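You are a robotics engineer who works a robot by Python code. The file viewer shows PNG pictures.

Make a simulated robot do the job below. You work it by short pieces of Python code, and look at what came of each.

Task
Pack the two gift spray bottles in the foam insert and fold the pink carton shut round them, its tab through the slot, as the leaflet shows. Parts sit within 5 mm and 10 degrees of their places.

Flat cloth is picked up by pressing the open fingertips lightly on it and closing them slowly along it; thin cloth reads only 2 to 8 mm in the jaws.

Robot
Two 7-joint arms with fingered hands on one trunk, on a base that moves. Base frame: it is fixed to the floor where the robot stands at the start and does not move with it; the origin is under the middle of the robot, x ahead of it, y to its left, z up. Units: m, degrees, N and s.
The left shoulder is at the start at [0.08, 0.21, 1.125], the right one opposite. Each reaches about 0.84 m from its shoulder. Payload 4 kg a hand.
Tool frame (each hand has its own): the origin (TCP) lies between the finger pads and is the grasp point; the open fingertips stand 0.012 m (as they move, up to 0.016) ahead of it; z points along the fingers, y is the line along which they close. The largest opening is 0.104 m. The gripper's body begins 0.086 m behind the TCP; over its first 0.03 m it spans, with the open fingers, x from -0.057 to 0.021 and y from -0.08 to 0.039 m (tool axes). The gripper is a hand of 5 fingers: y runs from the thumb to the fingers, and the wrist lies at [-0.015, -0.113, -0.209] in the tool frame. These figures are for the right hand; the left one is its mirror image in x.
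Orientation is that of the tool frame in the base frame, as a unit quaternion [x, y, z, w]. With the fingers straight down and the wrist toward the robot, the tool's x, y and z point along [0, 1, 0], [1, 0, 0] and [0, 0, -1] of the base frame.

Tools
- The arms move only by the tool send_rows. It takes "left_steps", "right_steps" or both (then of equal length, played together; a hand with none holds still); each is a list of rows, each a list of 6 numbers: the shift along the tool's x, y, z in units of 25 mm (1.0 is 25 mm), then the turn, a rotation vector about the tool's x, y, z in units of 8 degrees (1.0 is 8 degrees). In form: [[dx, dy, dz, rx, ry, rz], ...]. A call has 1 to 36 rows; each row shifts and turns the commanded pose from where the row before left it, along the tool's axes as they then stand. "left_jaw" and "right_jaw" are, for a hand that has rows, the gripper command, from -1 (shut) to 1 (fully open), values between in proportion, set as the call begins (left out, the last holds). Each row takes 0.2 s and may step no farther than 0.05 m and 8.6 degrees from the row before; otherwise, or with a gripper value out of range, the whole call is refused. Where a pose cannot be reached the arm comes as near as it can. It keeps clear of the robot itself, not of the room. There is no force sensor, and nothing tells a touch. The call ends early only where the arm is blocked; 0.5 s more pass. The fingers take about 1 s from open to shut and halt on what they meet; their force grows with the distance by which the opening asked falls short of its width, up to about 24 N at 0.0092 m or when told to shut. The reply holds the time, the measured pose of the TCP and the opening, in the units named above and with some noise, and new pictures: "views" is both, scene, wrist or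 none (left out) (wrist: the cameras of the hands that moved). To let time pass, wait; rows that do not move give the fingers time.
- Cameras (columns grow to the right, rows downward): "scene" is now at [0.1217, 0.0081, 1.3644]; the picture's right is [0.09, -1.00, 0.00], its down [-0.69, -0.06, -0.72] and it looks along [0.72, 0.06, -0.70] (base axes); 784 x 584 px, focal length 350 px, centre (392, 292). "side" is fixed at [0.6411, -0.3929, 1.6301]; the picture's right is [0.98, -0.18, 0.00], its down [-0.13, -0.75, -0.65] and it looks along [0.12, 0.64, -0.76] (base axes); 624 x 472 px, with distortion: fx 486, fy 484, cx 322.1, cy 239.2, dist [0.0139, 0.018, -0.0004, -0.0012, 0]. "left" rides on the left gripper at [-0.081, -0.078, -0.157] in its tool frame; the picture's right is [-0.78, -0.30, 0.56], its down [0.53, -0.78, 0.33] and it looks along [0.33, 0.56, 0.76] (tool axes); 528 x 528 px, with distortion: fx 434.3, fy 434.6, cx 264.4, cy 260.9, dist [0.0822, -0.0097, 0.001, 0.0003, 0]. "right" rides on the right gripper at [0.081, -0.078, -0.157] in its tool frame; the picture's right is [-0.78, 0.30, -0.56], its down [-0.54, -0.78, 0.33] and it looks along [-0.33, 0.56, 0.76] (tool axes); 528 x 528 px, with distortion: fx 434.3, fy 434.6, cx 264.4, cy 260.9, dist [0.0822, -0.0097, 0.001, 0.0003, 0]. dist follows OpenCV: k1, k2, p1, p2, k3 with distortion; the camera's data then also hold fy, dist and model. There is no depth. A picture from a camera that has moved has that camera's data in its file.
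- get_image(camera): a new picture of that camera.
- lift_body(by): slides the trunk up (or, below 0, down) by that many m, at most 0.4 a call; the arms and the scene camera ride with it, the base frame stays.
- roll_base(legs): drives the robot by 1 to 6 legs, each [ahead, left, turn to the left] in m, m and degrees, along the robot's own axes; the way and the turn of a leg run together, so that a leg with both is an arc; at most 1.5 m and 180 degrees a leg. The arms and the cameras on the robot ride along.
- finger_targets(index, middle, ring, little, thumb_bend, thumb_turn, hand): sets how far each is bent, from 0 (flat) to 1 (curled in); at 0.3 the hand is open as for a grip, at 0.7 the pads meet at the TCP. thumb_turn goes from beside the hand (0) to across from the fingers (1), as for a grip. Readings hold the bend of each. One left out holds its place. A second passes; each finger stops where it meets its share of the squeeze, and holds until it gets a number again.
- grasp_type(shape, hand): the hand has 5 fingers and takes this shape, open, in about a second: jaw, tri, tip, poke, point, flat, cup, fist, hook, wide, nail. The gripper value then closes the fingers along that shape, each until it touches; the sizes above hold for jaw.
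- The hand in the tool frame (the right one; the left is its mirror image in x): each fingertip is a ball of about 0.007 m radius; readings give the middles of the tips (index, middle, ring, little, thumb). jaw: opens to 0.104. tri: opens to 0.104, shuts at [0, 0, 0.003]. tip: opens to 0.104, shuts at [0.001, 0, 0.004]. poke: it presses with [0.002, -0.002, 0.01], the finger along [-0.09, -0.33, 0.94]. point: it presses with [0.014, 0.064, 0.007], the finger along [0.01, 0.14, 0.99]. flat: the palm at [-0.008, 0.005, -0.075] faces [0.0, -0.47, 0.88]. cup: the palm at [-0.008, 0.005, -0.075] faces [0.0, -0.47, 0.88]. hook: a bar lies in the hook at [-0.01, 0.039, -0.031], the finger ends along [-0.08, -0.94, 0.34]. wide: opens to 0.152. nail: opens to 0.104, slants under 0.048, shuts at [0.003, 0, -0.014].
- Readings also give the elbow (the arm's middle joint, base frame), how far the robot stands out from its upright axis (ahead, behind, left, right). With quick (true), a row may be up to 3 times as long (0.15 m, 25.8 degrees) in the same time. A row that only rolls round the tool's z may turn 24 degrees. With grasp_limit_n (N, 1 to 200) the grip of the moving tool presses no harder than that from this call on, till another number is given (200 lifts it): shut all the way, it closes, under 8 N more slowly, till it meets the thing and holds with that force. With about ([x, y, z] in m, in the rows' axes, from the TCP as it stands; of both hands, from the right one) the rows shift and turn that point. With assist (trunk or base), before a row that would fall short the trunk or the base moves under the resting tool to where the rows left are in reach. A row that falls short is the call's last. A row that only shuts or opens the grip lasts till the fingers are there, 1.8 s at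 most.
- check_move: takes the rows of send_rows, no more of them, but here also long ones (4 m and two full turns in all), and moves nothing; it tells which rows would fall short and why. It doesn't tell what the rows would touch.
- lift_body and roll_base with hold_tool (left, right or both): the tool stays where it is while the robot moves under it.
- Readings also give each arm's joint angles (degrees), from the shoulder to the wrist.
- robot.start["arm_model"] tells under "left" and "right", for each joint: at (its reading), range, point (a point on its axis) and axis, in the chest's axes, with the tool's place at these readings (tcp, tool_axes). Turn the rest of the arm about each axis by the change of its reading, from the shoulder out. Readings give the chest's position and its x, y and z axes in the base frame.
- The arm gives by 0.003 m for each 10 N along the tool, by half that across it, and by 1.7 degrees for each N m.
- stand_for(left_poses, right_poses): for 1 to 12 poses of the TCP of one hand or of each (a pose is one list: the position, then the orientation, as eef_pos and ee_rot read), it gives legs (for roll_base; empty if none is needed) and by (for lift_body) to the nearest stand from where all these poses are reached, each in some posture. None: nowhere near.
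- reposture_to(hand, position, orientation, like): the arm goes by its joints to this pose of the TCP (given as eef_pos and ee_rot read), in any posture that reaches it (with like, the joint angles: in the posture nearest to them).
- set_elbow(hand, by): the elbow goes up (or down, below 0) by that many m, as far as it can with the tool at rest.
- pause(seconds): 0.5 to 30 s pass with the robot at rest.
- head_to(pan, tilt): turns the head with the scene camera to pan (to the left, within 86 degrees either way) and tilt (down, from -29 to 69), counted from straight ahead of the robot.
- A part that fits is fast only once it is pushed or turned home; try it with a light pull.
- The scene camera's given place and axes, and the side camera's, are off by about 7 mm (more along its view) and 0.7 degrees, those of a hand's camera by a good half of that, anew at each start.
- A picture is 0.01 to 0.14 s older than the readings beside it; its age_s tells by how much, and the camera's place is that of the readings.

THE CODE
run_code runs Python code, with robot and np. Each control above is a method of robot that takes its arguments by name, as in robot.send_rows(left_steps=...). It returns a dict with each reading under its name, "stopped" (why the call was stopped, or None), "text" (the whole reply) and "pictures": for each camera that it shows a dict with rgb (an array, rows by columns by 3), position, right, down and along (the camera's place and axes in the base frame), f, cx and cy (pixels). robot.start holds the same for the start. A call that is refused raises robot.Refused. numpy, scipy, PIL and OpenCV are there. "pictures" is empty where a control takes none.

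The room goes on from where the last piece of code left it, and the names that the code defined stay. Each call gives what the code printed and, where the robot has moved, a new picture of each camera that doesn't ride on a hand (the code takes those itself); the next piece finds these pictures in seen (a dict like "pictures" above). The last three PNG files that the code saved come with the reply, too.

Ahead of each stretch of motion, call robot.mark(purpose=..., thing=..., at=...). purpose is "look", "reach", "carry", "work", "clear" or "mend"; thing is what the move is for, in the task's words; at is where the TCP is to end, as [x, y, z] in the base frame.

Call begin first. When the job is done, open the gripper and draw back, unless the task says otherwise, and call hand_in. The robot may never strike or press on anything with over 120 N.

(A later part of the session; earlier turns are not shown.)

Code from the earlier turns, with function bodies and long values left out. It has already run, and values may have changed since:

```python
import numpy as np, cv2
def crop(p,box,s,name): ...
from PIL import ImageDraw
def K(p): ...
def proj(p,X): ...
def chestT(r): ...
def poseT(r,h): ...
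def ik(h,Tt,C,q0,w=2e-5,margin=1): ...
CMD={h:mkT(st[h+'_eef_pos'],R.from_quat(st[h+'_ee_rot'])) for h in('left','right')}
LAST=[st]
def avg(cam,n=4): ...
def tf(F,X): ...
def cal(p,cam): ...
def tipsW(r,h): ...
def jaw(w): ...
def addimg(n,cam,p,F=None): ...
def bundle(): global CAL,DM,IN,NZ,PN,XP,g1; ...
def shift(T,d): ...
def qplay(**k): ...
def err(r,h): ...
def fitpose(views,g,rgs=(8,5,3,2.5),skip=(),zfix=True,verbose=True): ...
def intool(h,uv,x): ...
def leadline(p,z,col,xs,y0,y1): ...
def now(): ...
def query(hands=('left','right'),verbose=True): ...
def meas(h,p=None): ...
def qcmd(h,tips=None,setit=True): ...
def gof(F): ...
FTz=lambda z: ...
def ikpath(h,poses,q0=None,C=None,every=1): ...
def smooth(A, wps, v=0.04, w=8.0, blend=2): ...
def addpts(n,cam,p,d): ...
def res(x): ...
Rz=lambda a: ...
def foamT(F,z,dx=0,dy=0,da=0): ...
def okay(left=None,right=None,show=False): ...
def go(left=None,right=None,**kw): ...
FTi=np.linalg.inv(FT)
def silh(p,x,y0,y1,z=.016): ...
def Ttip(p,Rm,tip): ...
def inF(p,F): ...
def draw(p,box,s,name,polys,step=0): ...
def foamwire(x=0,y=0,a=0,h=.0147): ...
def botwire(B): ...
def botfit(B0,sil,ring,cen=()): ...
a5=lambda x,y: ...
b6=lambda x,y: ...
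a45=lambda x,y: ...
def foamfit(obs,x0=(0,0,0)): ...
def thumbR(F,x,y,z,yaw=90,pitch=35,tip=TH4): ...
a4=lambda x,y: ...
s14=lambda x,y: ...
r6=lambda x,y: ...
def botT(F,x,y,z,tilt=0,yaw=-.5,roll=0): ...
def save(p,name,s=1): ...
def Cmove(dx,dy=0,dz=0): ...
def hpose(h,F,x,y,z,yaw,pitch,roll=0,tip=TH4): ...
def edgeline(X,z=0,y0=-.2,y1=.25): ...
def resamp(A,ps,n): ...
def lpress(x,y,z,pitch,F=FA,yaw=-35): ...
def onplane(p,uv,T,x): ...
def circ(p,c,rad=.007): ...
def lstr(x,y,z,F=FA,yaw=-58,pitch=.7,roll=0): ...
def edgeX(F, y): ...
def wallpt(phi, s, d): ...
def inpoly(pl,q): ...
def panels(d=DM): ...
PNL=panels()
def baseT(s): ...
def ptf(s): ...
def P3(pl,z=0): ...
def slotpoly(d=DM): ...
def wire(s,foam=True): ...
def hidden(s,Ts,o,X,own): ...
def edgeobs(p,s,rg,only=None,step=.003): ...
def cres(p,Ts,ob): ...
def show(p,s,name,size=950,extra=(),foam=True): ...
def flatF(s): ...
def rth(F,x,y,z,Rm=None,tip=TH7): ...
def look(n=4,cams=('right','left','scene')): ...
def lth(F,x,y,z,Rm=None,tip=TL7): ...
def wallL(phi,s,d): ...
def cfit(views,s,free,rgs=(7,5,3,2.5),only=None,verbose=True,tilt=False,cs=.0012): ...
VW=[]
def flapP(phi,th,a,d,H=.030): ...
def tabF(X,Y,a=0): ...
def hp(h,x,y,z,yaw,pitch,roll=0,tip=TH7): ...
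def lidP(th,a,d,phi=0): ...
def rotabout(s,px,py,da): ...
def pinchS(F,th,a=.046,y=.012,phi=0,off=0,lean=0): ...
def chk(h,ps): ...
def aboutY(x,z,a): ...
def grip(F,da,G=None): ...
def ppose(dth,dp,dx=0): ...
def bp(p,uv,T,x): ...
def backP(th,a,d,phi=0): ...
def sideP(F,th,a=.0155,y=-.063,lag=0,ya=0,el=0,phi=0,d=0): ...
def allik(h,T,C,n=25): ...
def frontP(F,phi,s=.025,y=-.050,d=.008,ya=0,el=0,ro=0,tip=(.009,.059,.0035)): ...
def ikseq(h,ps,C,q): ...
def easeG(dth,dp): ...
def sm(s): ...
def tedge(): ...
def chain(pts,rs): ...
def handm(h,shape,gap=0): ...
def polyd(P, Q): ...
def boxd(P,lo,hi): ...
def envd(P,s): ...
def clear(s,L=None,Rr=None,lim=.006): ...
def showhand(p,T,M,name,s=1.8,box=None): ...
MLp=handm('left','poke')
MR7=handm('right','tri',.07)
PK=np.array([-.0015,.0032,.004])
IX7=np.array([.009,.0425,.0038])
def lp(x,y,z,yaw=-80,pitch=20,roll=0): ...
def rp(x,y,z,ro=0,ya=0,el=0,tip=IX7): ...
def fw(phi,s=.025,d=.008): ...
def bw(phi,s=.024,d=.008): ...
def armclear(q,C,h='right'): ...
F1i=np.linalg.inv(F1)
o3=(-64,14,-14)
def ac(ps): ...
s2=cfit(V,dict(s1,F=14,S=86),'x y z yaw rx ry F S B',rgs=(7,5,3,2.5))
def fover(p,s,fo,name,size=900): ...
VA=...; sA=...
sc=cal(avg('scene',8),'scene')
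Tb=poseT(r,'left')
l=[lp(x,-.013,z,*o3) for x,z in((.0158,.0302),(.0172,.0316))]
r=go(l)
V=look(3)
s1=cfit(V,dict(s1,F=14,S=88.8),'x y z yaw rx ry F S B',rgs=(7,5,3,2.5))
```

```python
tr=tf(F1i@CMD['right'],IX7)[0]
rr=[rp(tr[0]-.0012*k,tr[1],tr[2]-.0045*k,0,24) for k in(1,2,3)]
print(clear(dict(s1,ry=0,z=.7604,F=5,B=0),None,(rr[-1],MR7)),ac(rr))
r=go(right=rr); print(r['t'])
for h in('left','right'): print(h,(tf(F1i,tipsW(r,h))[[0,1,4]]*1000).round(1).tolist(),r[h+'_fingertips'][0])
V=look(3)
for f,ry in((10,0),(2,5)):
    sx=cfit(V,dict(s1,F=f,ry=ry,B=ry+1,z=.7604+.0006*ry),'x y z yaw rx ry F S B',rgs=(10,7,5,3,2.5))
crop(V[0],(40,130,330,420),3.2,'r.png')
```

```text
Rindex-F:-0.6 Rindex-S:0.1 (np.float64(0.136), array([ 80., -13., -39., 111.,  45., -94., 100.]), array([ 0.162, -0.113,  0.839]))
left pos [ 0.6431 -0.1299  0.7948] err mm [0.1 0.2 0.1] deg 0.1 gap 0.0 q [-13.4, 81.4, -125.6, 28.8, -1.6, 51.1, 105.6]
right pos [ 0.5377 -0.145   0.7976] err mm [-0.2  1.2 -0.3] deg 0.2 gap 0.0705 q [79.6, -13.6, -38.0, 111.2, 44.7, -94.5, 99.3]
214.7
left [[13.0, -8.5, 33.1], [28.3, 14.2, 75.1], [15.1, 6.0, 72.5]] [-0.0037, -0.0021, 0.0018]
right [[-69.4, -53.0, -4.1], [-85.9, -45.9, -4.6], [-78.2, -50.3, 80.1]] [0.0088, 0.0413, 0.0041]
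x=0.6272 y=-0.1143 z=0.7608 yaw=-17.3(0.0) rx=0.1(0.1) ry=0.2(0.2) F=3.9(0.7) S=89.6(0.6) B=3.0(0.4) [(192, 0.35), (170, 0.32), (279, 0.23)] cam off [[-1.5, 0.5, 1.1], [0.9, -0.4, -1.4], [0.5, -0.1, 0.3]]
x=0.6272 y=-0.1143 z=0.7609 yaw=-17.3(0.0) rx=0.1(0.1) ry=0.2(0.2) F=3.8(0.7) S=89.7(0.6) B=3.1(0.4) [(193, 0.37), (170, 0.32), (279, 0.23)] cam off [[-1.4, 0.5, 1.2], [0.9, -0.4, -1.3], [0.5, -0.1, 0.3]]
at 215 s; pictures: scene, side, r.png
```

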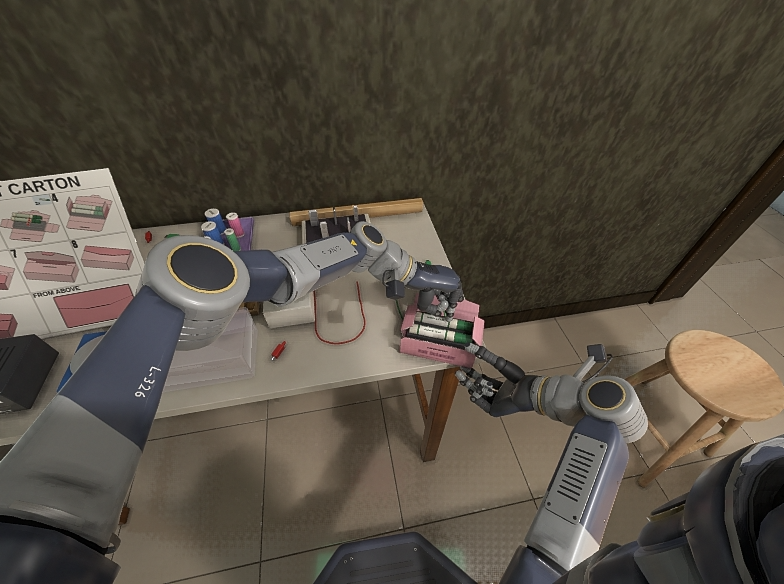

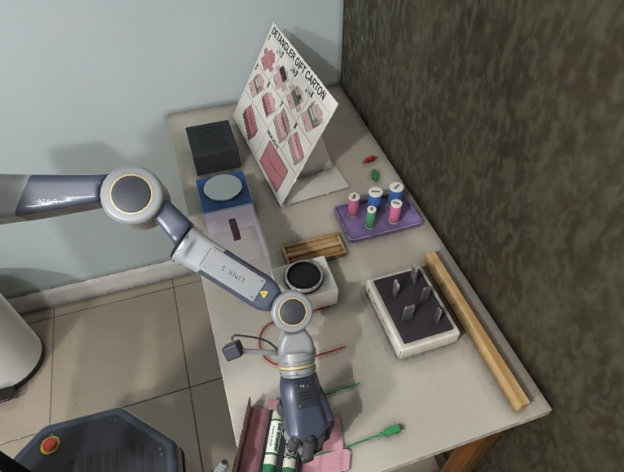

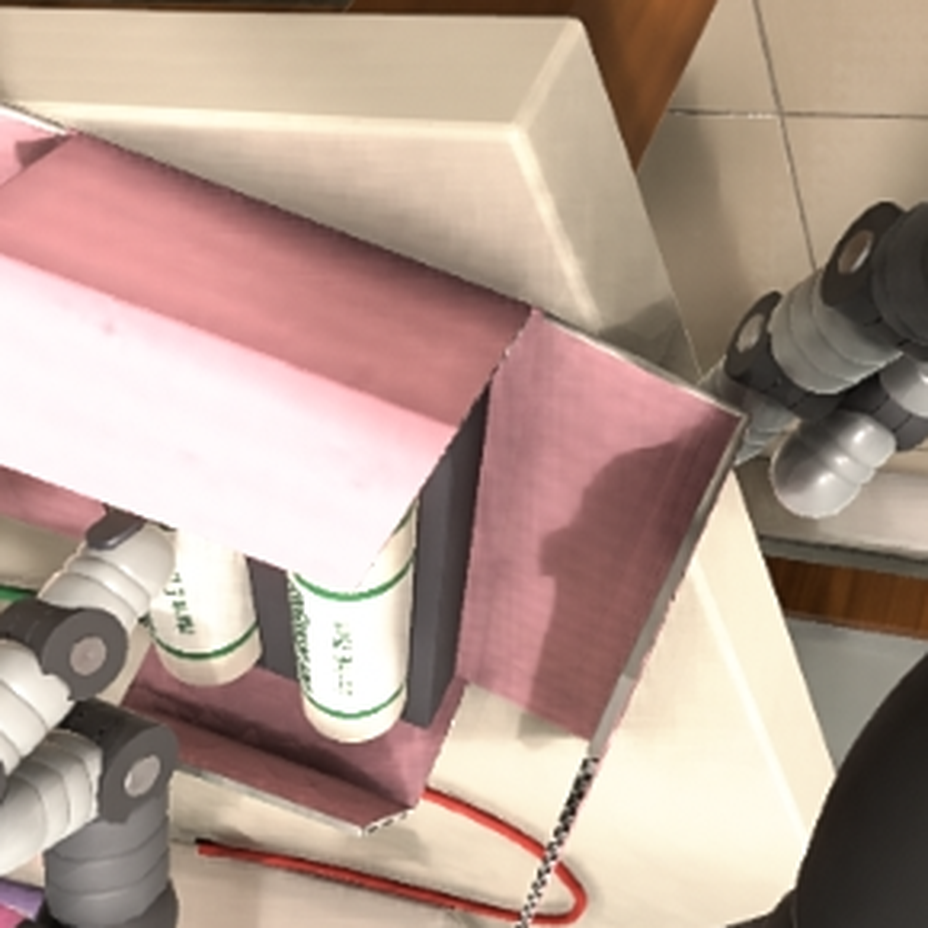

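```python
s1=cfit(V,dict(sx,z=.7604,rx=0,ry=0),'x y yaw F S B',rgs=(5,3,2.5))
ST=dict(s1,B=1.5); F1=flatF(ST); F1i=np.linalg.inv(F1); print((FTi@F1)[:2,3])
fover(VW[0],s1,(0.004,-.0007,0),'r.png',800); fover(VW[1],s1,(0.004,-.0007,0),'l.png',800)
C1=chestT(LAST[0]); qL=np.array(LAST[0]['left_joint angles'])
def mind(s,T,M,keys=('S',),skip=()):
    m=9
    for k,v in M.items():
        if k in skip: continue
        D=envd(tf(T,v[:,:3]),s)
        m=min([m]+[(D[e]-v[:,3]).min() for e in keys])
    return m
Ms={k:MLp[k] for k in('index','thumb','mid')}
for yaw in(-50,-65,-80):
  for pitch in(0,8,16):
    for roll in(-15,-25,-35):
        T=lp(-.0112,-.020,.031,yaw,pitch,roll); q,e,a=ik('left',T,C1,qL)
        if e>.001: continue
        w=max([f for f in range(30,70,2) if all(mind(dict(ST,F=g,S=87),T,Ms)>.002 for g in(f,f-4,f-8))] or [0])
        print(yaw,pitch,roll,'q4 %d q6 %d q7 %d'%(q[3],q[5],q[6]),'wall up to',w)
```

```text
x=0.6272 y=-0.1145 yaw=-17.3(0.0) F=4.2(0.5) S=89.5(0.5) B=3.0(0.2) [(182, 0.29), (168, 0.3), (278, 0.26)] cam off [[-1.2, 0.8, 0.6], [0.9, -0.5, -1.6], [0.3, -0.2, 0.2]]
[0.0685 0.0792]
-50 0 -15 q4 44 q6 38 q7 128 wall up to 34
-50 0 -25 q4 31 q6 52 q7 129 wall up to 38
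-50 0 -35 q4 10 q6 69 q7 130 wall up to 42
-50 8 -15 q4 51 q6 29 q7 119 wall up to 0
-50 8 -25 q4 41 q6 42 q7 121 wall up to 32
-50 8 -35 q4 27 q6 55 q7 124 wall up to 36
-50 16 -15 q4 57 q6 23 q7 109 wall up to 0
-50 16 -25 q4 48 q6 34 q7 112 wall up to 0
-50 16 -35 q4 38 q6 46 q7 117 wall up to 0
-65 0 -15 q4 26 q6 57 q7 117 wall up to 38
-65 8 -15 q4 34 q6 50 q7 110 wall up to 34
-65 8 -25 q4 14 q6 68 q7 114 wall up to 38
-65 16 -15 q4 39 q6 45 q7 102 wall up to 30
-65 16 -25 q4 24 q6 60 q7 108 wall up to 34
-80 8 -15 q4 3 q6 77 q7 100 wall up to 40
-80 16 -15 q4 8 q6 74 q7 95 wall up to 38
at 215 s; pictures: r.png, l.png
```

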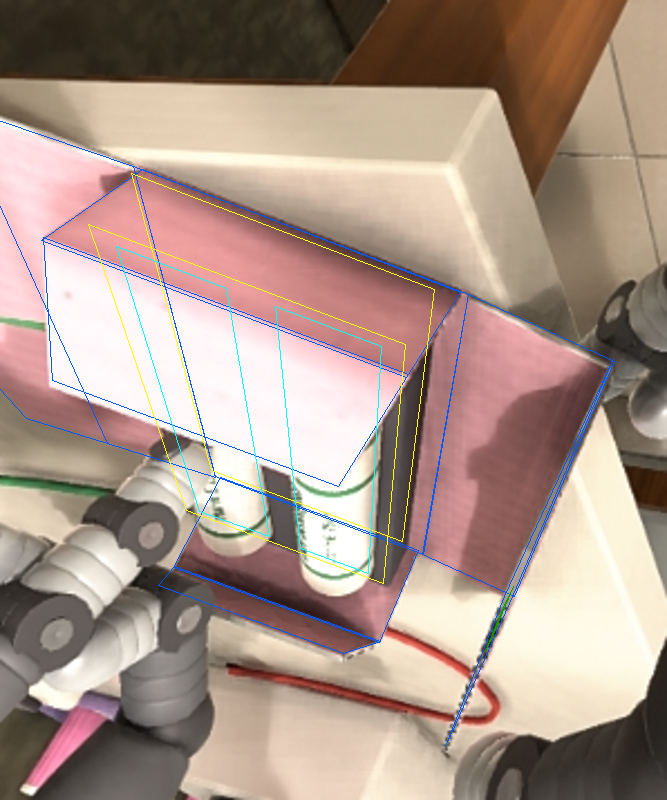

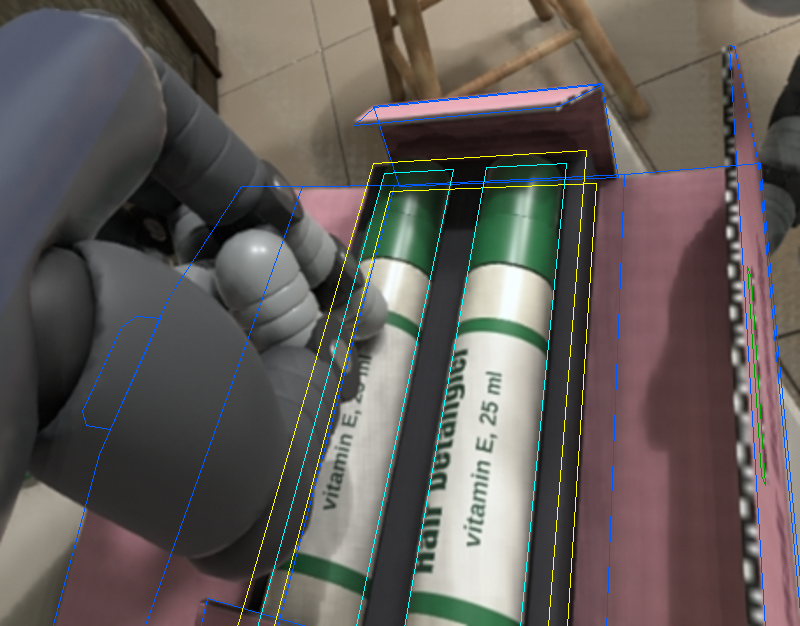

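```python
tl=tf(F1i@CMD['left'],PK)[0]; tr=tf(F1i@CMD['right'],IX7)[0]; print(tl*1000,tr*1000)
o3=(-62,12,-12)
LW=[(.0125,-.012,.0335),(.007,-.010,.0305),(.004,-.009,.0262),(.0018,-.009,.0255),(-.0004,-.009,.0255),(-.0026,-.009,.0255),(-.0026,-.009,.0255),(.002,-.011,.030),(.009,-.015,.036),(.016,-.018,.037),(.0195,-.019,.034)]
l=[lp(*w,*o3) for w in LW]
def kn(w,b,d=.0082):
    x,z=lidP(0,0,0,w); return x-d*np.cos(np.radians(b)),z-.0005-d*np.sin(np.radians(b))
print(kn(7,25),kn(45,45),fw(45,.0324,.0082))
x,z=kn(7,25)
rr=[rp(-.0725,-.054,-.0038,0,24),rp(x-.0004,-.0525,z-.0008,0,24),rp(x,-.052,z-.0003,0,24)]
print([clear(dict(ST,F=6),(a,MLp),(rr[-1],MR7)).replace('Rindex','R') for a in l[::3]],ac(rr))
robot.mark(purpose='mend',thing='foam insert (back to the middle of the carton)',at=[float(x) for x in l[5][:3,3]])
r=go(l,rr); print(r['t'])
V=look(3); s1=cfit(V,ST,'x y yaw F S B',rgs=(7,5,3,2.5))
fover(VW[0],s1,(0.0,-.0007,0),'r.png',800); fover(VW[1],s1,(0.0,-.0007,0),'l.png',800)
```

```text
[ 19.6042 -14.8382  31.6   ] [-66.0483 -56.863   -5.    ]
(np.float64(-0.07482670373786537), np.float64(-1.1801728496344498e-05)) (np.float64(-0.06393307176813759), np.float64(0.016641582670496043)) (np.float64(-0.06390347320235598), np.float64(0.017111984104714446))
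['R-F:0.3 R-S:0.3 Lindex-botR:1.3', 'R-F:0.3 R-S:0.3 Lindex-botR:0.7 Lindex-botF:2.0 Lindex-foam:3.6', 'Lindex-botF:-1.5 R-F:0.3 R-S:0.3 Lindex-foam:3.6 Lindex-botR:4.4', 'R-F:0.3 R-S:0.3 Lindex-botR:4.3'] (np.float64(0.141), array([ 79., -16., -38., 113.,  43., -94., 100.]), array([ 0.157, -0.1  ,  0.843]))
left pos [ 0.643  -0.1341  0.7965] err mm [ 1.5  0.1 -0.8] deg 0.1 gap 0.0 q [-13.2, 83.8, -127.0, 33.3, -3.3, 46.2, 108.0]
right pos [ 0.5319 -0.1387  0.8015] err mm [ 0.9  0.2 -1.1] deg 0.2 gap 0.0699 q [79.1, -16.2, -37.1, 113.6, 43.4, -95.0, 99.2]
217.6
x=0.6264 y=-0.1132 yaw=-18.4(0.1) F=5.8(1.0) S=88.6(1.1) B=2.2(0.3) [(233, 0.31), (130, 0.6), (275, 0.26)] cam off [[0.6, 0.2, -1.2], [-0.4, 0.5, 0.8], [-0.2, -0.7, -0.2]]
at 218 s; pictures: scene, side, r.png, l.png
```

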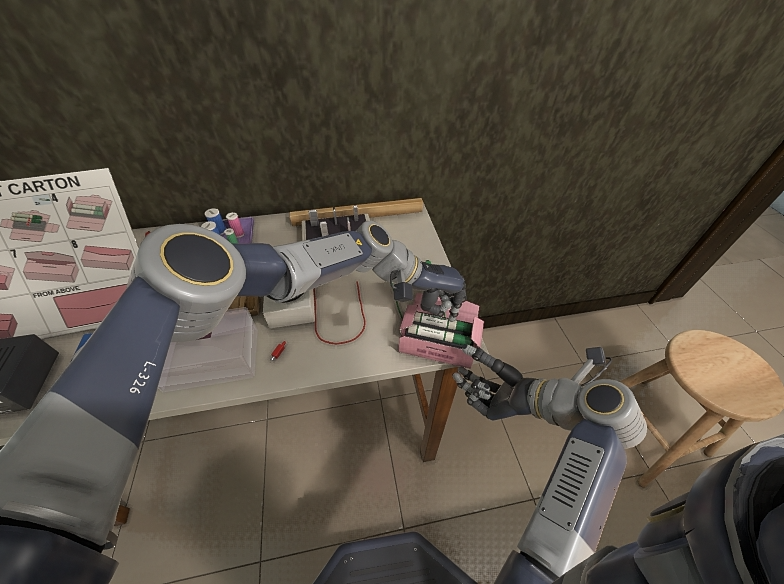

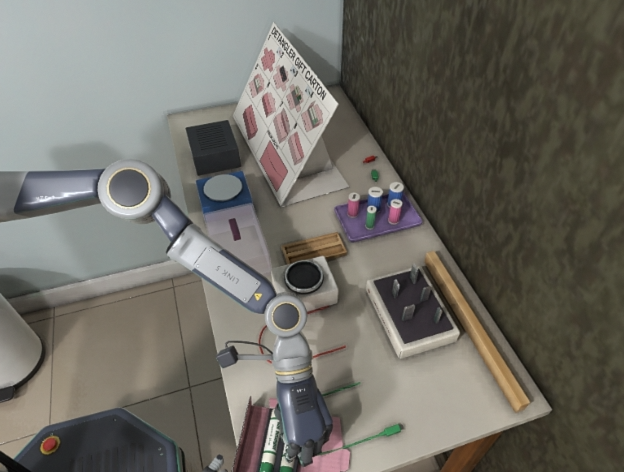

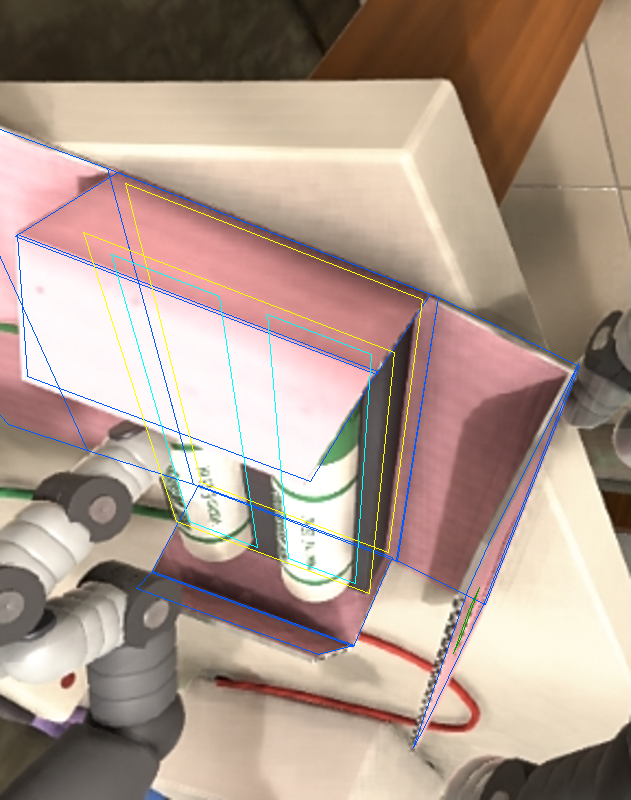

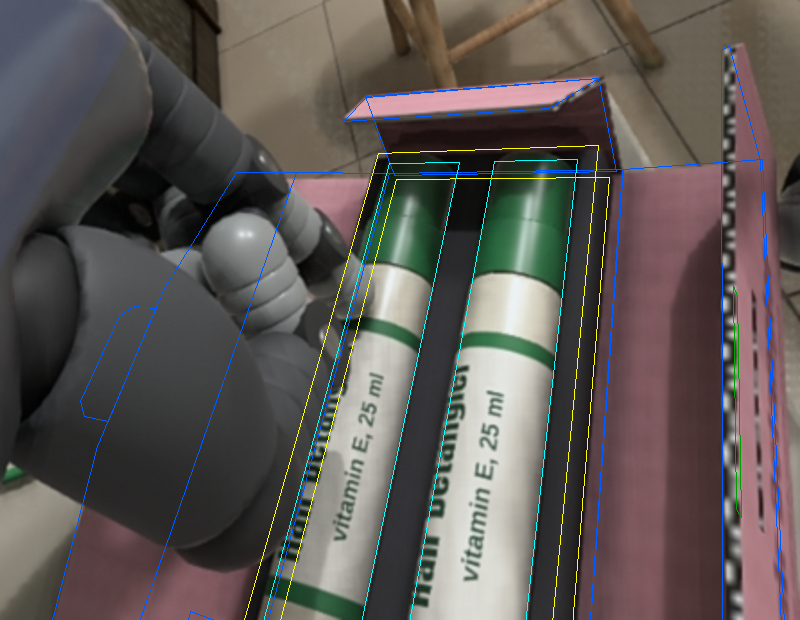

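```python
ST=dict(s1,x=.6263,y=-.1135,yaw=-18.3,B=1.5,S=88); F1=flatF(ST); F1i=np.linalg.inv(F1)
print(tf(F1i@CMD['left'],PK)[0]*1000,tf(F1i@CMD['right'],IX7)[0]*1000)
l=[lp(.0192,-.019,z,*o3) for z in(.0315,.0285,.026)]
ws=np.linspace(8.5,43,25)
RW=[rp(x,-.0515,z,0,24) for x,z in[kn(w,np.interp(w,[8,45],[25,45]),.0075) for w in ws]]
rr=[CMD['right']]*3+RW
print(ac(rr))
robot.mark(purpose='work',thing='fold the front wall up and the slot lid over',at=[float(x) for x in rr[-1][:3,3]])
r=go(l,rr); print(r['t'],r['right_elbow'],r['chest axes'][1])
for h in('left','right'): print(h,(tf(F1i,tipsW(r,h))[0]*1000).round(1).tolist())
V=look(2)
best=None
for f,ry in((38,0),(28,2),(18,6)):
    sx=cfit(V,dict(ST,F=f,ry=ry,B=ry+1,z=.7604+.0006*ry),'x y z yaw ry F S B',rgs=(10,7,5,3,2.5))
crop(V[0],(30,110,330,410),3,'r.png')
```

```text
[ 21.0084 -19.3412  34.    ] [-72.7146 -54.0187  -0.3118]
(np.float64(0.144), array([ 79., -14., -40., 115.,  44., -94., 105.]), array([ 0.16 , -0.111,  0.839]))
left pos [ 0.6427 -0.1321  0.7952] err mm [2.7 1.2 5.9] deg 0.4 gap 0.0 q [-13.8, 82.8, -126.6, 30.9, -3.3, 48.0, 107.0]
right pos [ 0.538  -0.138   0.8187] err mm [-1.8  1.  -0.6] deg 0.7 gap 0.0697 q [78.6, -13.9, -39.6, 115.7, 43.4, -95.1, 105.1]
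223.2 [0.1594, -0.1097, 0.8401] [-0.0915, 0.9958, 0.0003]
left [16.7, -9.5, 33.3]
right [-66.7, -51.0, 16.7]
x=0.6280 y=-0.1143 z=0.7607 yaw=-17.0(0.1) ry=0.4(0.2) F=25.2(0.4) S=88.8(0.4) B=3.3(0.4) [(195, 0.21), (155, 0.28), (242, 0.23)] cam off [[-0.9, 0.9, 0.5], [1.8, -0.2, -0.6], [-0.9, -0.6, 0.1]]
x=0.6280 y=-0.1143 z=0.7607 yaw=-17.0(0.1) ry=0.4(0.2) F=25.1(0.4) S=88.8(0.4) B=3.3(0.4) [(198, 0.21), (155, 0.3), (242, 0.23)] cam off [[-0.9, 0.9, 0.6], [1.8, -0.2, -0.6], [-0.9, -0.6, 0.1]]
x=0.6280 y=-0.1143 z=0.7608 yaw=-17.0(0.1) ry=0.4(0.2) F=25.2(0.4) S=88.8(0.4) B=3.3(0.4) [(196, 0.22), (155, 0.28), (241, 0.23)] cam off [[-0.9, 0.9, 0.6], [1.7, -0.2, -0.5], [-0.9, -0.6, 0.1]]
at 223 s; pictures: scene, side, r.png
```

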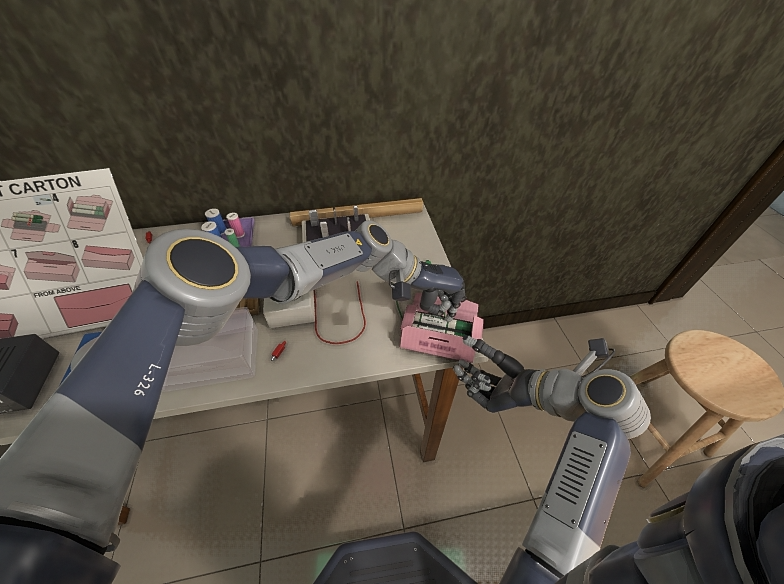

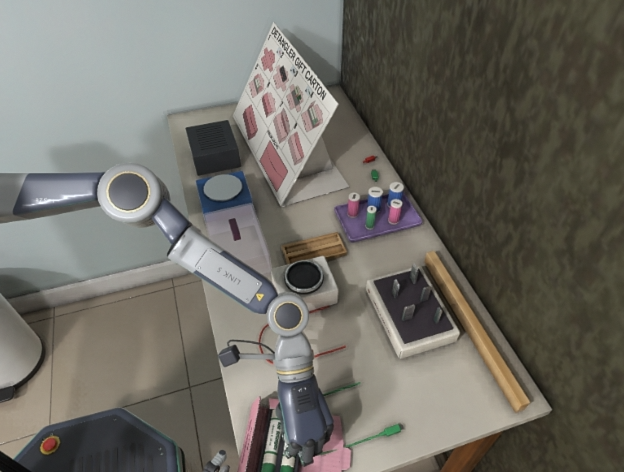

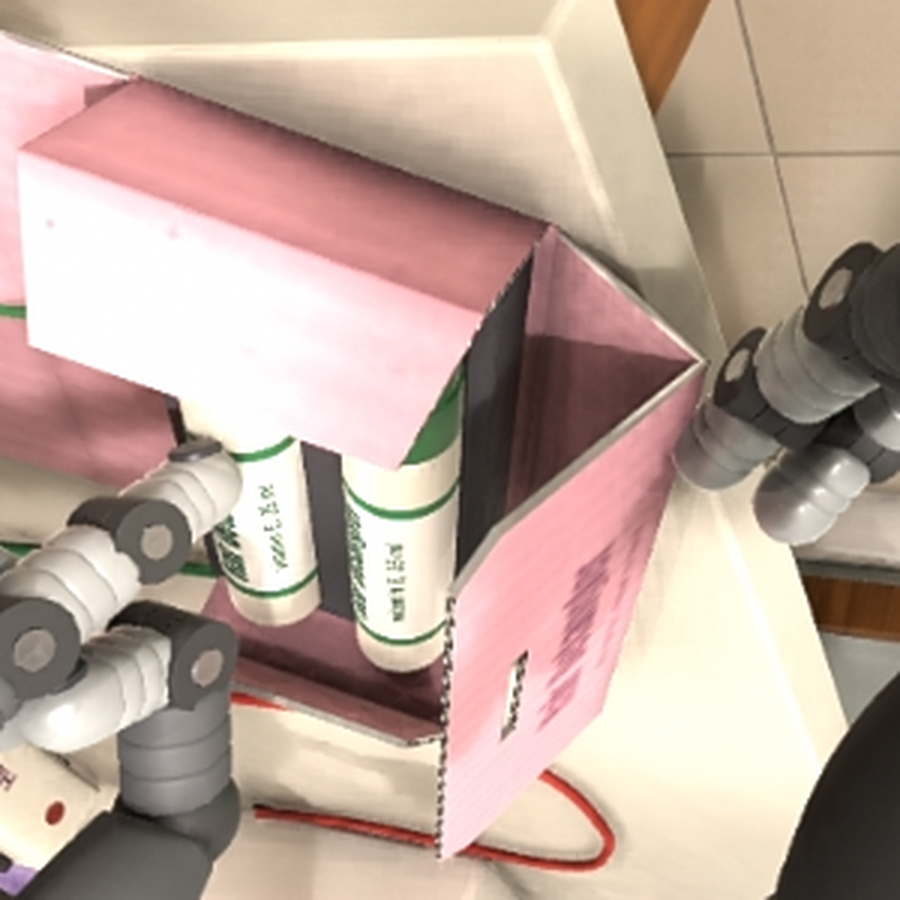

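```python
s1=sx; Fn=flatF(s1); Fni=np.linalg.inv(Fn)
def balls(p,pts,box,sc,name,polys=()):
    im=draw(p,box,sc,None,list(polys)); d=ImageDraw.Draw(im)
    for P,col in pts:
        u=(proj(p,P)[0]+.5-np.array(box[:2]))*sc; k=.007/((P-p['position'])@np.array(p['along']))*K(p)[0,0]*sc
        d.ellipse([u[0]-k,u[1]-k,u[0]+k,u[1]+k],outline=col)
    im.save(name)
TLm,TRm=poseT(r,'left'),poseT(r,'right')
pts=[(tipsW(r,'left')[0],(255,0,0)),(tf(TLm,PK)[0],(0,200,0)),(tipsW(r,'right')[0],(255,0,0)),(tf(TRm,IX7)[0],(0,200,0))]
print([(tf(Fni,P)[0]*1000).round(1).tolist() for P,c in pts],r['left_fingertips'][0],r['right_fingertips'][0],r['left_bend'])
fw_=[(tf(baseT(s1),X),c) for X,c in foamwire(0,-.0007,0)]
balls(V[0],pts,(30,140,330,380),3.2,'r.png',wire(s1,False)); balls(V[1],pts,(170,180,528,470),2.7,'l.png',wire(s1,False)+fw_)
```

```text
[[14.6, -9.7, 33.3], [19.2, -17.3, 32.0], [-69.7, -49.2, 16.7], [-69.8, -49.6, 15.7]] [-0.0024, -0.0052, 0.001] [0.0089, 0.0415, 0.0042] [0.73, 0.93, 0.95, 0.96, 1.0, 1.0]
at 223 s; pictures: r.png, l.png
```

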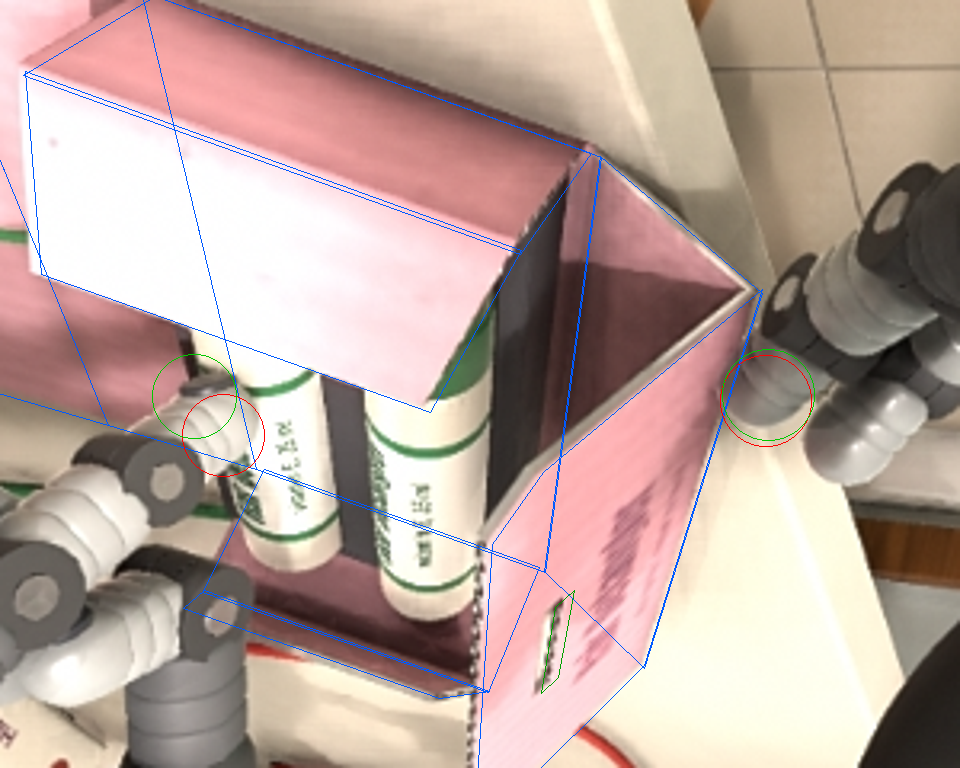

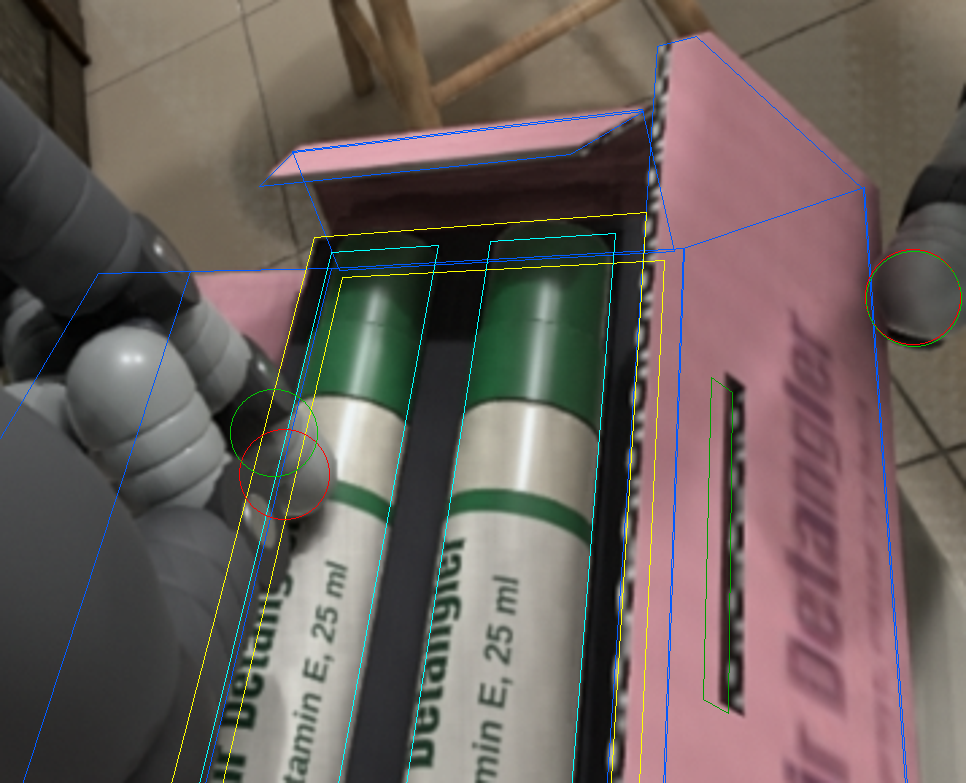

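```python
ST=dict(s1,z=.7604,ry=0,rx=0,B=1.5); F1=flatF(ST); F1i=np.linalg.inv(F1)
T0=CMD['right']; k0=np.array(lidP(0,0,0,28))
def rsh(T,dx,dz,dy=0): return shift(T,F1[:3,0]*dx+F1[:3,1]*dy+[0,0,dz])
ws=np.r_[np.linspace(28,46,14)[1:],np.linspace(46,76,16)[1:]]
rr=[]
for w in ws:
    d=np.array(lidP(0,0,0,w))-k0; pre=min(1,(w-28)/5)
    rr.append(rsh(T0,d[0]+.0015*pre,d[1]-.0012*pre))
print(ac(rr),clear(dict(ST,F=80,S=84),(poseT(r,'left'),MLp),(rr[-1],MR7)))
r=go(right=rr); print(r['t'],r['right_elbow'],r['chest axes'][1])
for h in('left','right'): print(h,(tf(F1i,tipsW(r,h))[0]*1000).round(1).tolist())
V=look(2)
for f,S_,d_ in((76,82,88),(66,86,80),(50,90,74)):
    sx=cfit(V,dict(ST,F=f,S=S_,dL=d_,dR=d_),'x y yaw F S wL dL wR dR',rgs=(10,7,5,3,2.5))
crop(V[0],(30,90,330,390),3,'r.png'); crop(V[1],(170,130,528,488),2.5,'l.png')
```

```text
(np.float64(0.115), array([ 78.,  -6., -45., 113.,  47., -92., 113.]), array([ 0.169, -0.152,  0.83 ])) Rindex-F:-3.5 Rindex-S:-3.5 Lindex-botR:-0.6 Lindex-S:4.7
left pos [ 0.6434 -0.1334  0.7958] err mm [ 3.4 -0.1  6.5] deg 0.5 gap 0.0 q [-13.8, 82.7, -126.4, 30.9, -3.2, 48.0, 106.8]
right pos [ 0.5584 -0.1445  0.8341] err mm [-2.8  1.  -0.3] deg 0.6 gap 0.0698 q [77.6, -6.1, -43.8, 114.0, 46.7, -93.0, 112.8]
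229.3 [0.1701, -0.146, 0.831] [-0.0913, 0.9958, 0.0005]
left [19.0, -18.3, 33.3]
right [-48.8, -50.1, 32.8]
x=0.6328 y=-0.1155 yaw=-16.2(0.1) F=70.9(0.2) S=70.6(0.4) wL=86.1(1.4) dL=91.7(2.3) wR=70.6(0.3) dR=73.7(0.6) [(255, 0.42), (125, 0.37), (264, 0.2)] cam off [[-0.5, 2.7, -1.9], [0.2, -2.3, -1.4], [0.3, -0.4, -0.6]]
x=0.6328 y=-0.1155 yaw=-16.2(0.1) F=70.9(0.2) S=70.7(0.4) wL=86.0(1.3) dL=73.5(6.5) wR=70.6(0.3) dR=73.7(0.6) [(249, 0.42), (125, 0.38), (268, 0.21)] cam off [[-0.5, 2.7, -1.9], [0.2, -2.3, -1.4], [0.3, -0.4, -0.6]]
x=0.6333 y=-0.1158 yaw=-16.6(0.1) F=53.0(0.7) S=69.7(1.3) wL=84.9(1.4) dL=76.3(2.3) wR=70.7(0.3) dR=73.9(0.6) [(151, 0.26), (50, 0.26), (183, 0.27)] cam off [[-0.4, 2.7, -2.0], [0.9, -2.5, -1.4], [-0.6, -0.1, -0.4]]
at 229 s; pictures: scene, side, r.png, l.png
```

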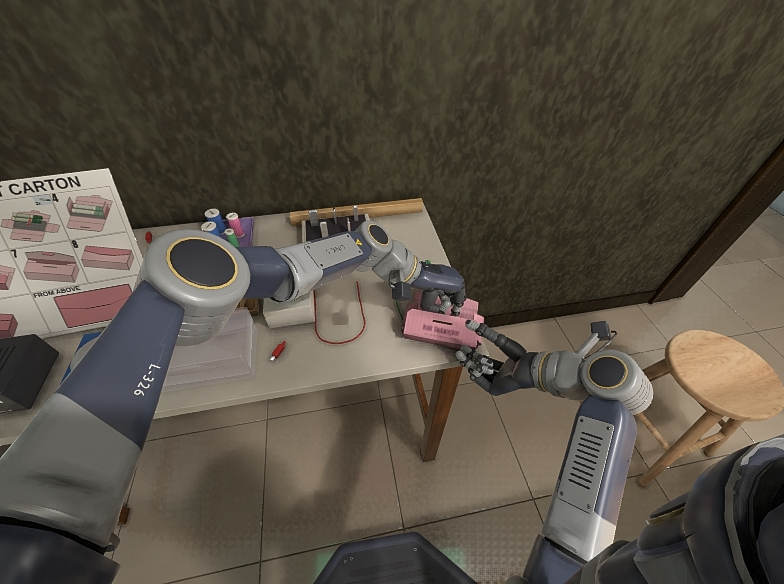

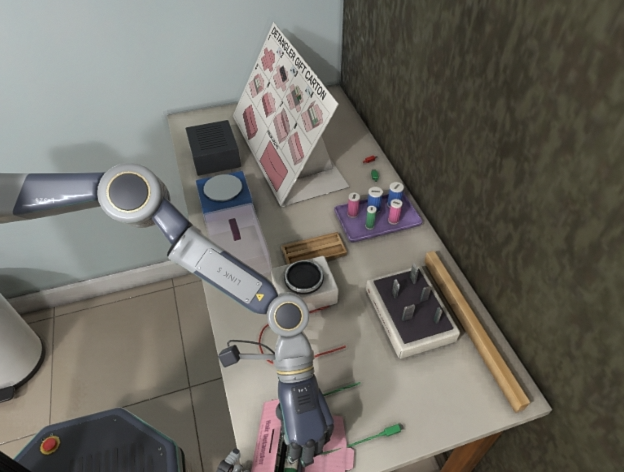

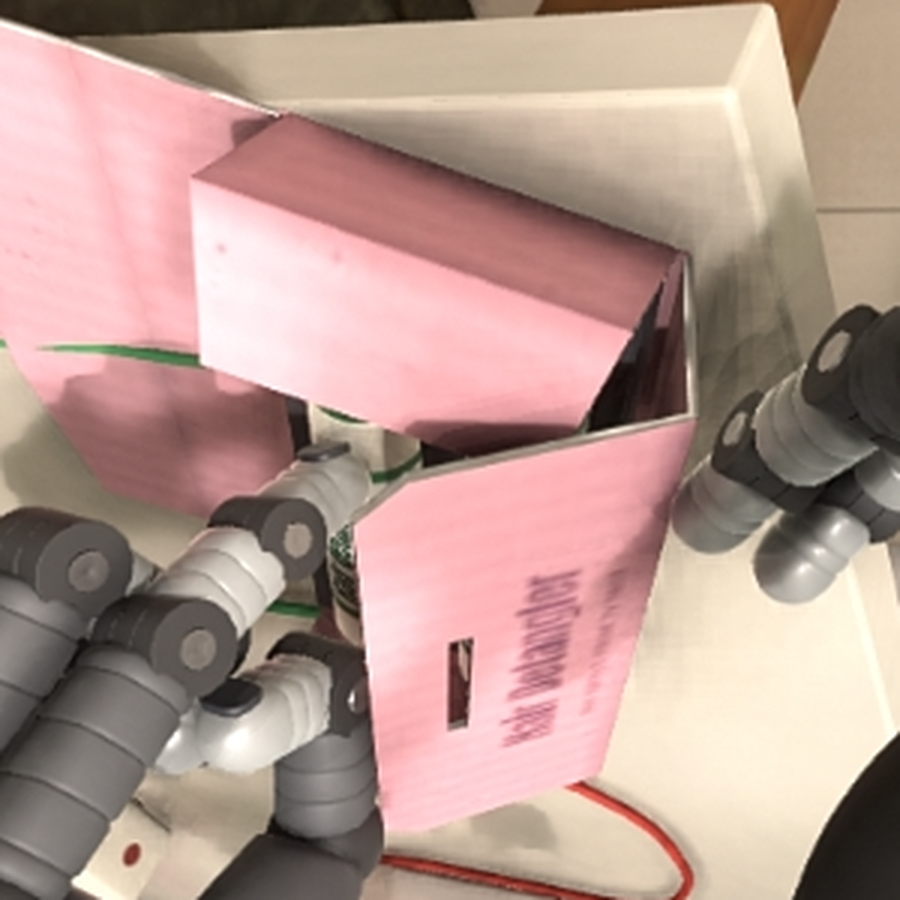

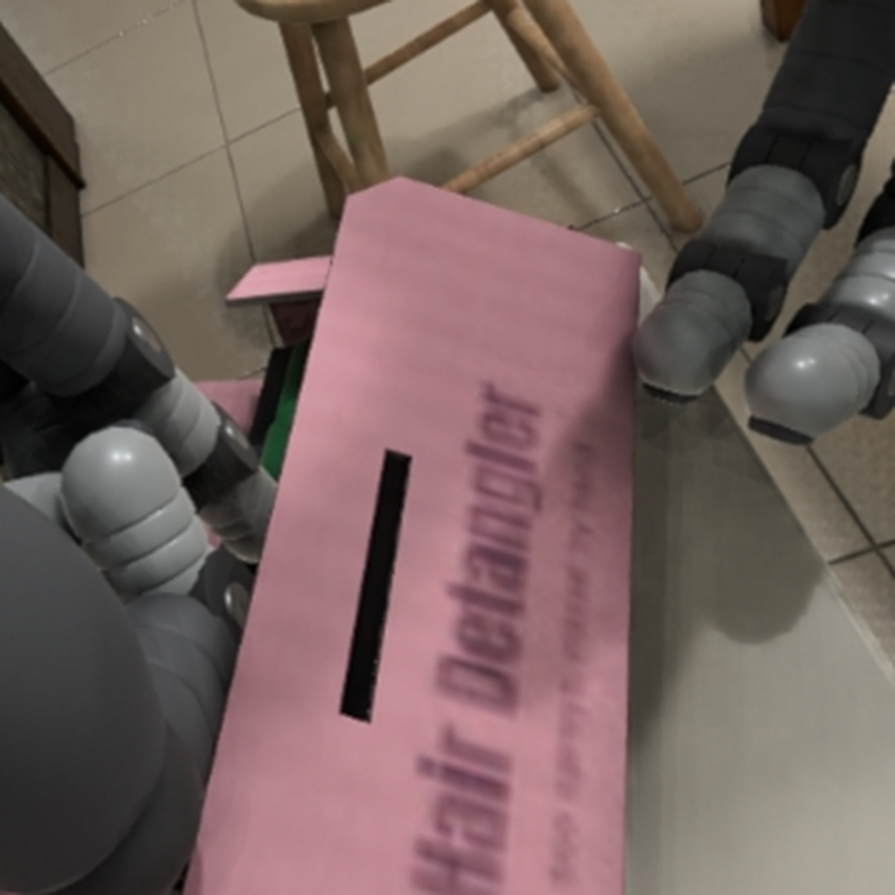

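```python
s1=cfit(V,dict(ST,x=.6328,y=-.1155,yaw=-16.2,F=71,S=71),'x y yaw F S wR dR B',rgs=(5,3,2.5))
print(clear(s1,(poseT(r,'left'),MLp),(poseT(r,'right'),MR7),lim=.012))
Ts=ptf(s1)
for k in('dR','dL'):
    P=tf(np.linalg.inv(Ts['S'])@Ts[k],P3(PNL[k][3])); print(k,(P*1000).round(1).tolist())
show(VW[0],s1,'r.png',foam=False,size=1000)
sc=cal(avg('scene',8),'scene'); crop(sc,(390,280,500,370),8,'s.png')
sd=cal(avg('side',8),'side'); crop(sd,(220,370,380,472),6,'d.png')
```

```text
x=0.6327 y=-0.1156 yaw=-16.1(0.1) F=71.5(0.2) S=70.2(0.4) wR=70.7(0.3) dR=73.5(0.6) B=2.4(0.2) [(248, 0.28), (125, 0.33), (284, 0.26)] cam off [[-0.5, 2.2, -1.5], [0.4, -2.1, -1.1], [0.1, -0.0, -0.1]]
Lthumb-S:-4.5 Lindex-botR:-0.0 Rindex-S:0.8 Rindex-F:0.8 Lindex-foam:10.7
dR [[-75.3, -80.9, 9.2], [-89.4, -59.8, 1.0], [-132.6, -59.8, 35.1], [-127.8, -80.9, 50.7]]
dL [[-128.3, 78.2, 50.1], [-131.5, 55.6, 36.4], [-88.4, 55.6, 2.3], [-75.8, 78.2, 8.6]]
at 229 s; pictures: r.png, s.png, d.png
```

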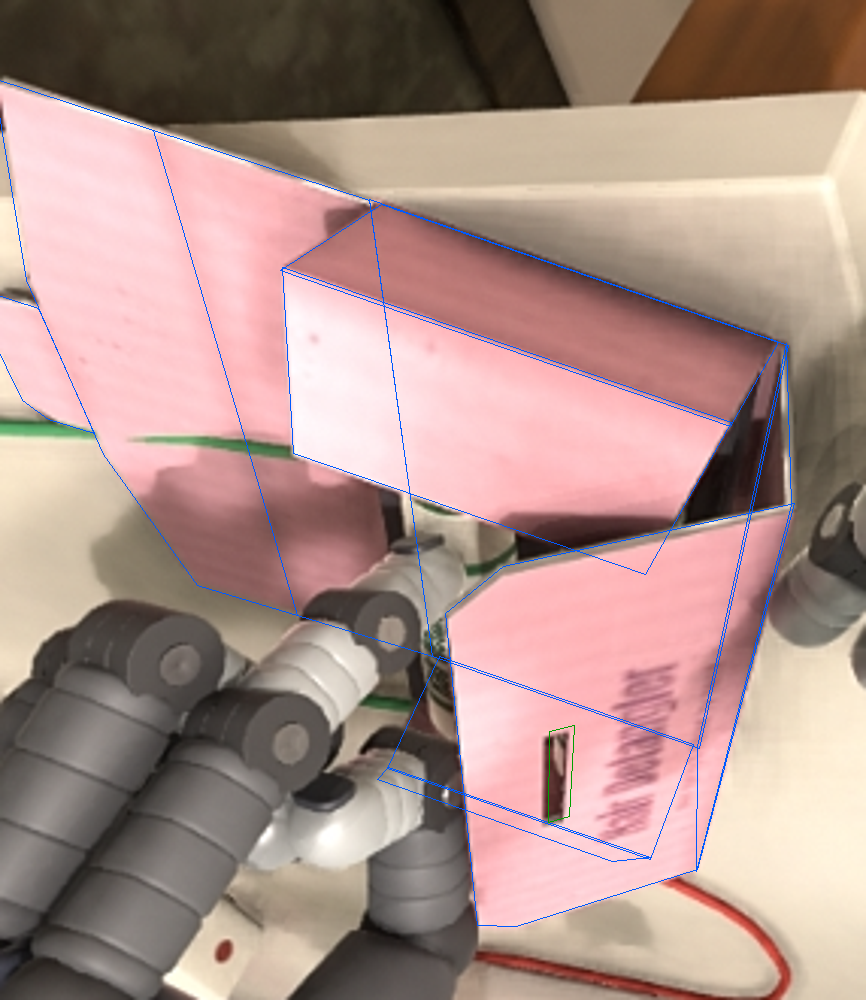

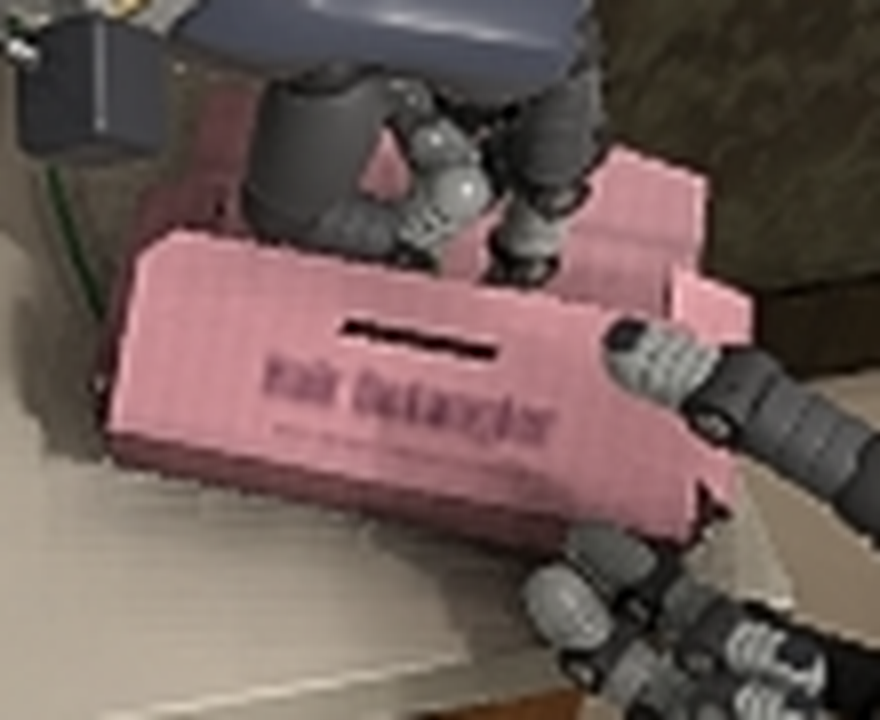

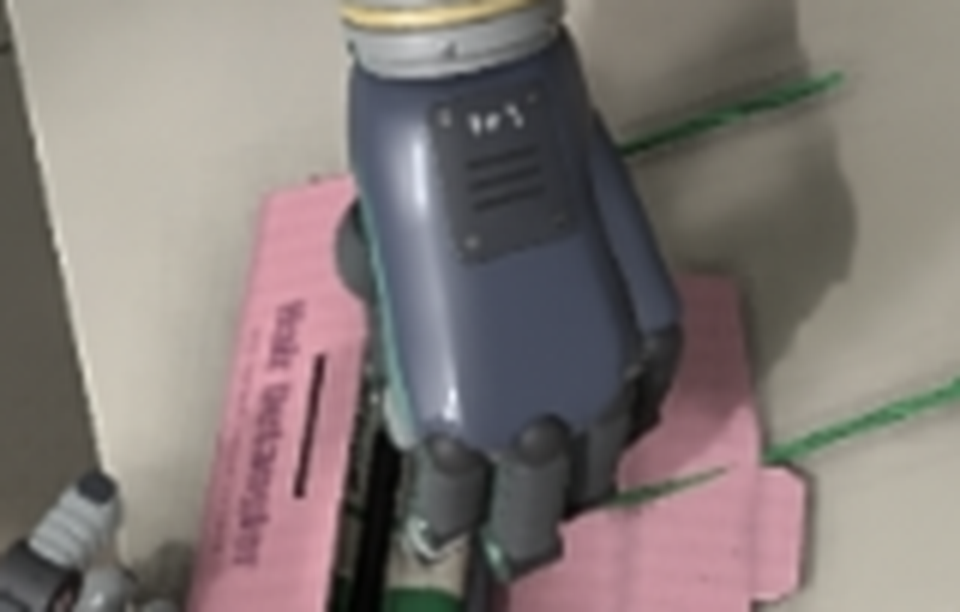

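```python
ST=dict(s1,wL=76,dL=74.5); F1=flatF(ST); F1i=np.linalg.inv(F1)
C1=chestT(LAST[0]); qL=np.array(LAST[0]['left_joint angles'])
tl=tf(F1i@CMD['left'],PK)[0]; ta=tf(F1i@poseT(r,'left'),PK)[0]; print(tl*1000,ta*1000,tf(F1i,tipsW(r,'left'))[0]*1000,tf(F1i@CMD['right'],IX7)[0]*1000)
res=[]
for yaw in(-55,-62,-70,-78):
  for pitch in(-6,0,6,12):
    for roll in(0,-6,-12,-18):
        Tc=lp(tl[0]+.003,tl[1],tl[2],yaw,pitch,roll); q,e,a=ik('left',Tc,C1,qL)
        if e>.0005 or q[3]<12: continue
        T=shift(Tc,F1[:3,:3]@(ta-tl))
        d=[mind(dict(ST,F=f,S=S_),T,{'thumb':MLp['thumb']}) for f,S_ in((71.5,70),(71.5,76),(71.5,82),(78,78),(82,80))]
        res.append((min(d),yaw,pitch,roll,int(q[3]),int(q[5]),int(q[6]),np.round(np.array(d)*1000,1).tolist()))
for x in sorted(res,reverse=True)[:14]: print(x[1:])
```

```text
[ 11.766  -19.5191  26.    ] [ 15.0888 -18.6901  32.5618] [ 13.8993 -18.6936  33.3   ] [-50.644  -49.1512  31.4707]
(-55, -6, -12, 17, 57, 130, [5.4, 6.6, 9.6, 9.7, 14.3])
(-55, 0, -18, 15, 58, 125, [4.6, 5.0, 7.7, 7.5, 12.0])
(-78, -6, 0, 16, 59, 107, [4.1, 5.3, 8.4, 8.7, 13.5])
(-62, -6, -6, 21, 54, 124, [4.0, 5.5, 8.9, 9.3, 14.2])
(-62, 0, -12, 16, 58, 118, [4.0, 4.6, 7.5, 7.5, 12.2])
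(-70, 0, -6, 18, 57, 110, [3.2, 4.0, 7.0, 7.2, 12.0])
(-55, -6, -6, 29, 46, 131, [2.8, 4.8, 8.5, 9.4, 14.6])
(-70, -6, 0, 25, 50, 116, [2.4, 4.2, 7.9, 8.7, 13.9])
(-78, 0, 0, 21, 55, 102, [2.2, 3.0, 6.1, 6.4, 11.4])
(-55, 0, -12, 28, 47, 125, [2.0, 3.4, 6.8, 7.4, 12.5])
(-62, -6, 0, 32, 43, 125, [1.1, 3.5, 7.7, 8.9, 14.4])
(-62, 0, -6, 29, 46, 119, [1.0, 2.6, 6.3, 7.2, 12.5])
(-55, 6, -18, 26, 49, 120, [1.0, 1.4, 4.4, 4.8, 9.9])
(-62, 6, -12, 25, 51, 113, [0.8, 1.3, 4.4, 4.9, 10.0])
at 229 s; pictures: none, as the robot has not moved
```

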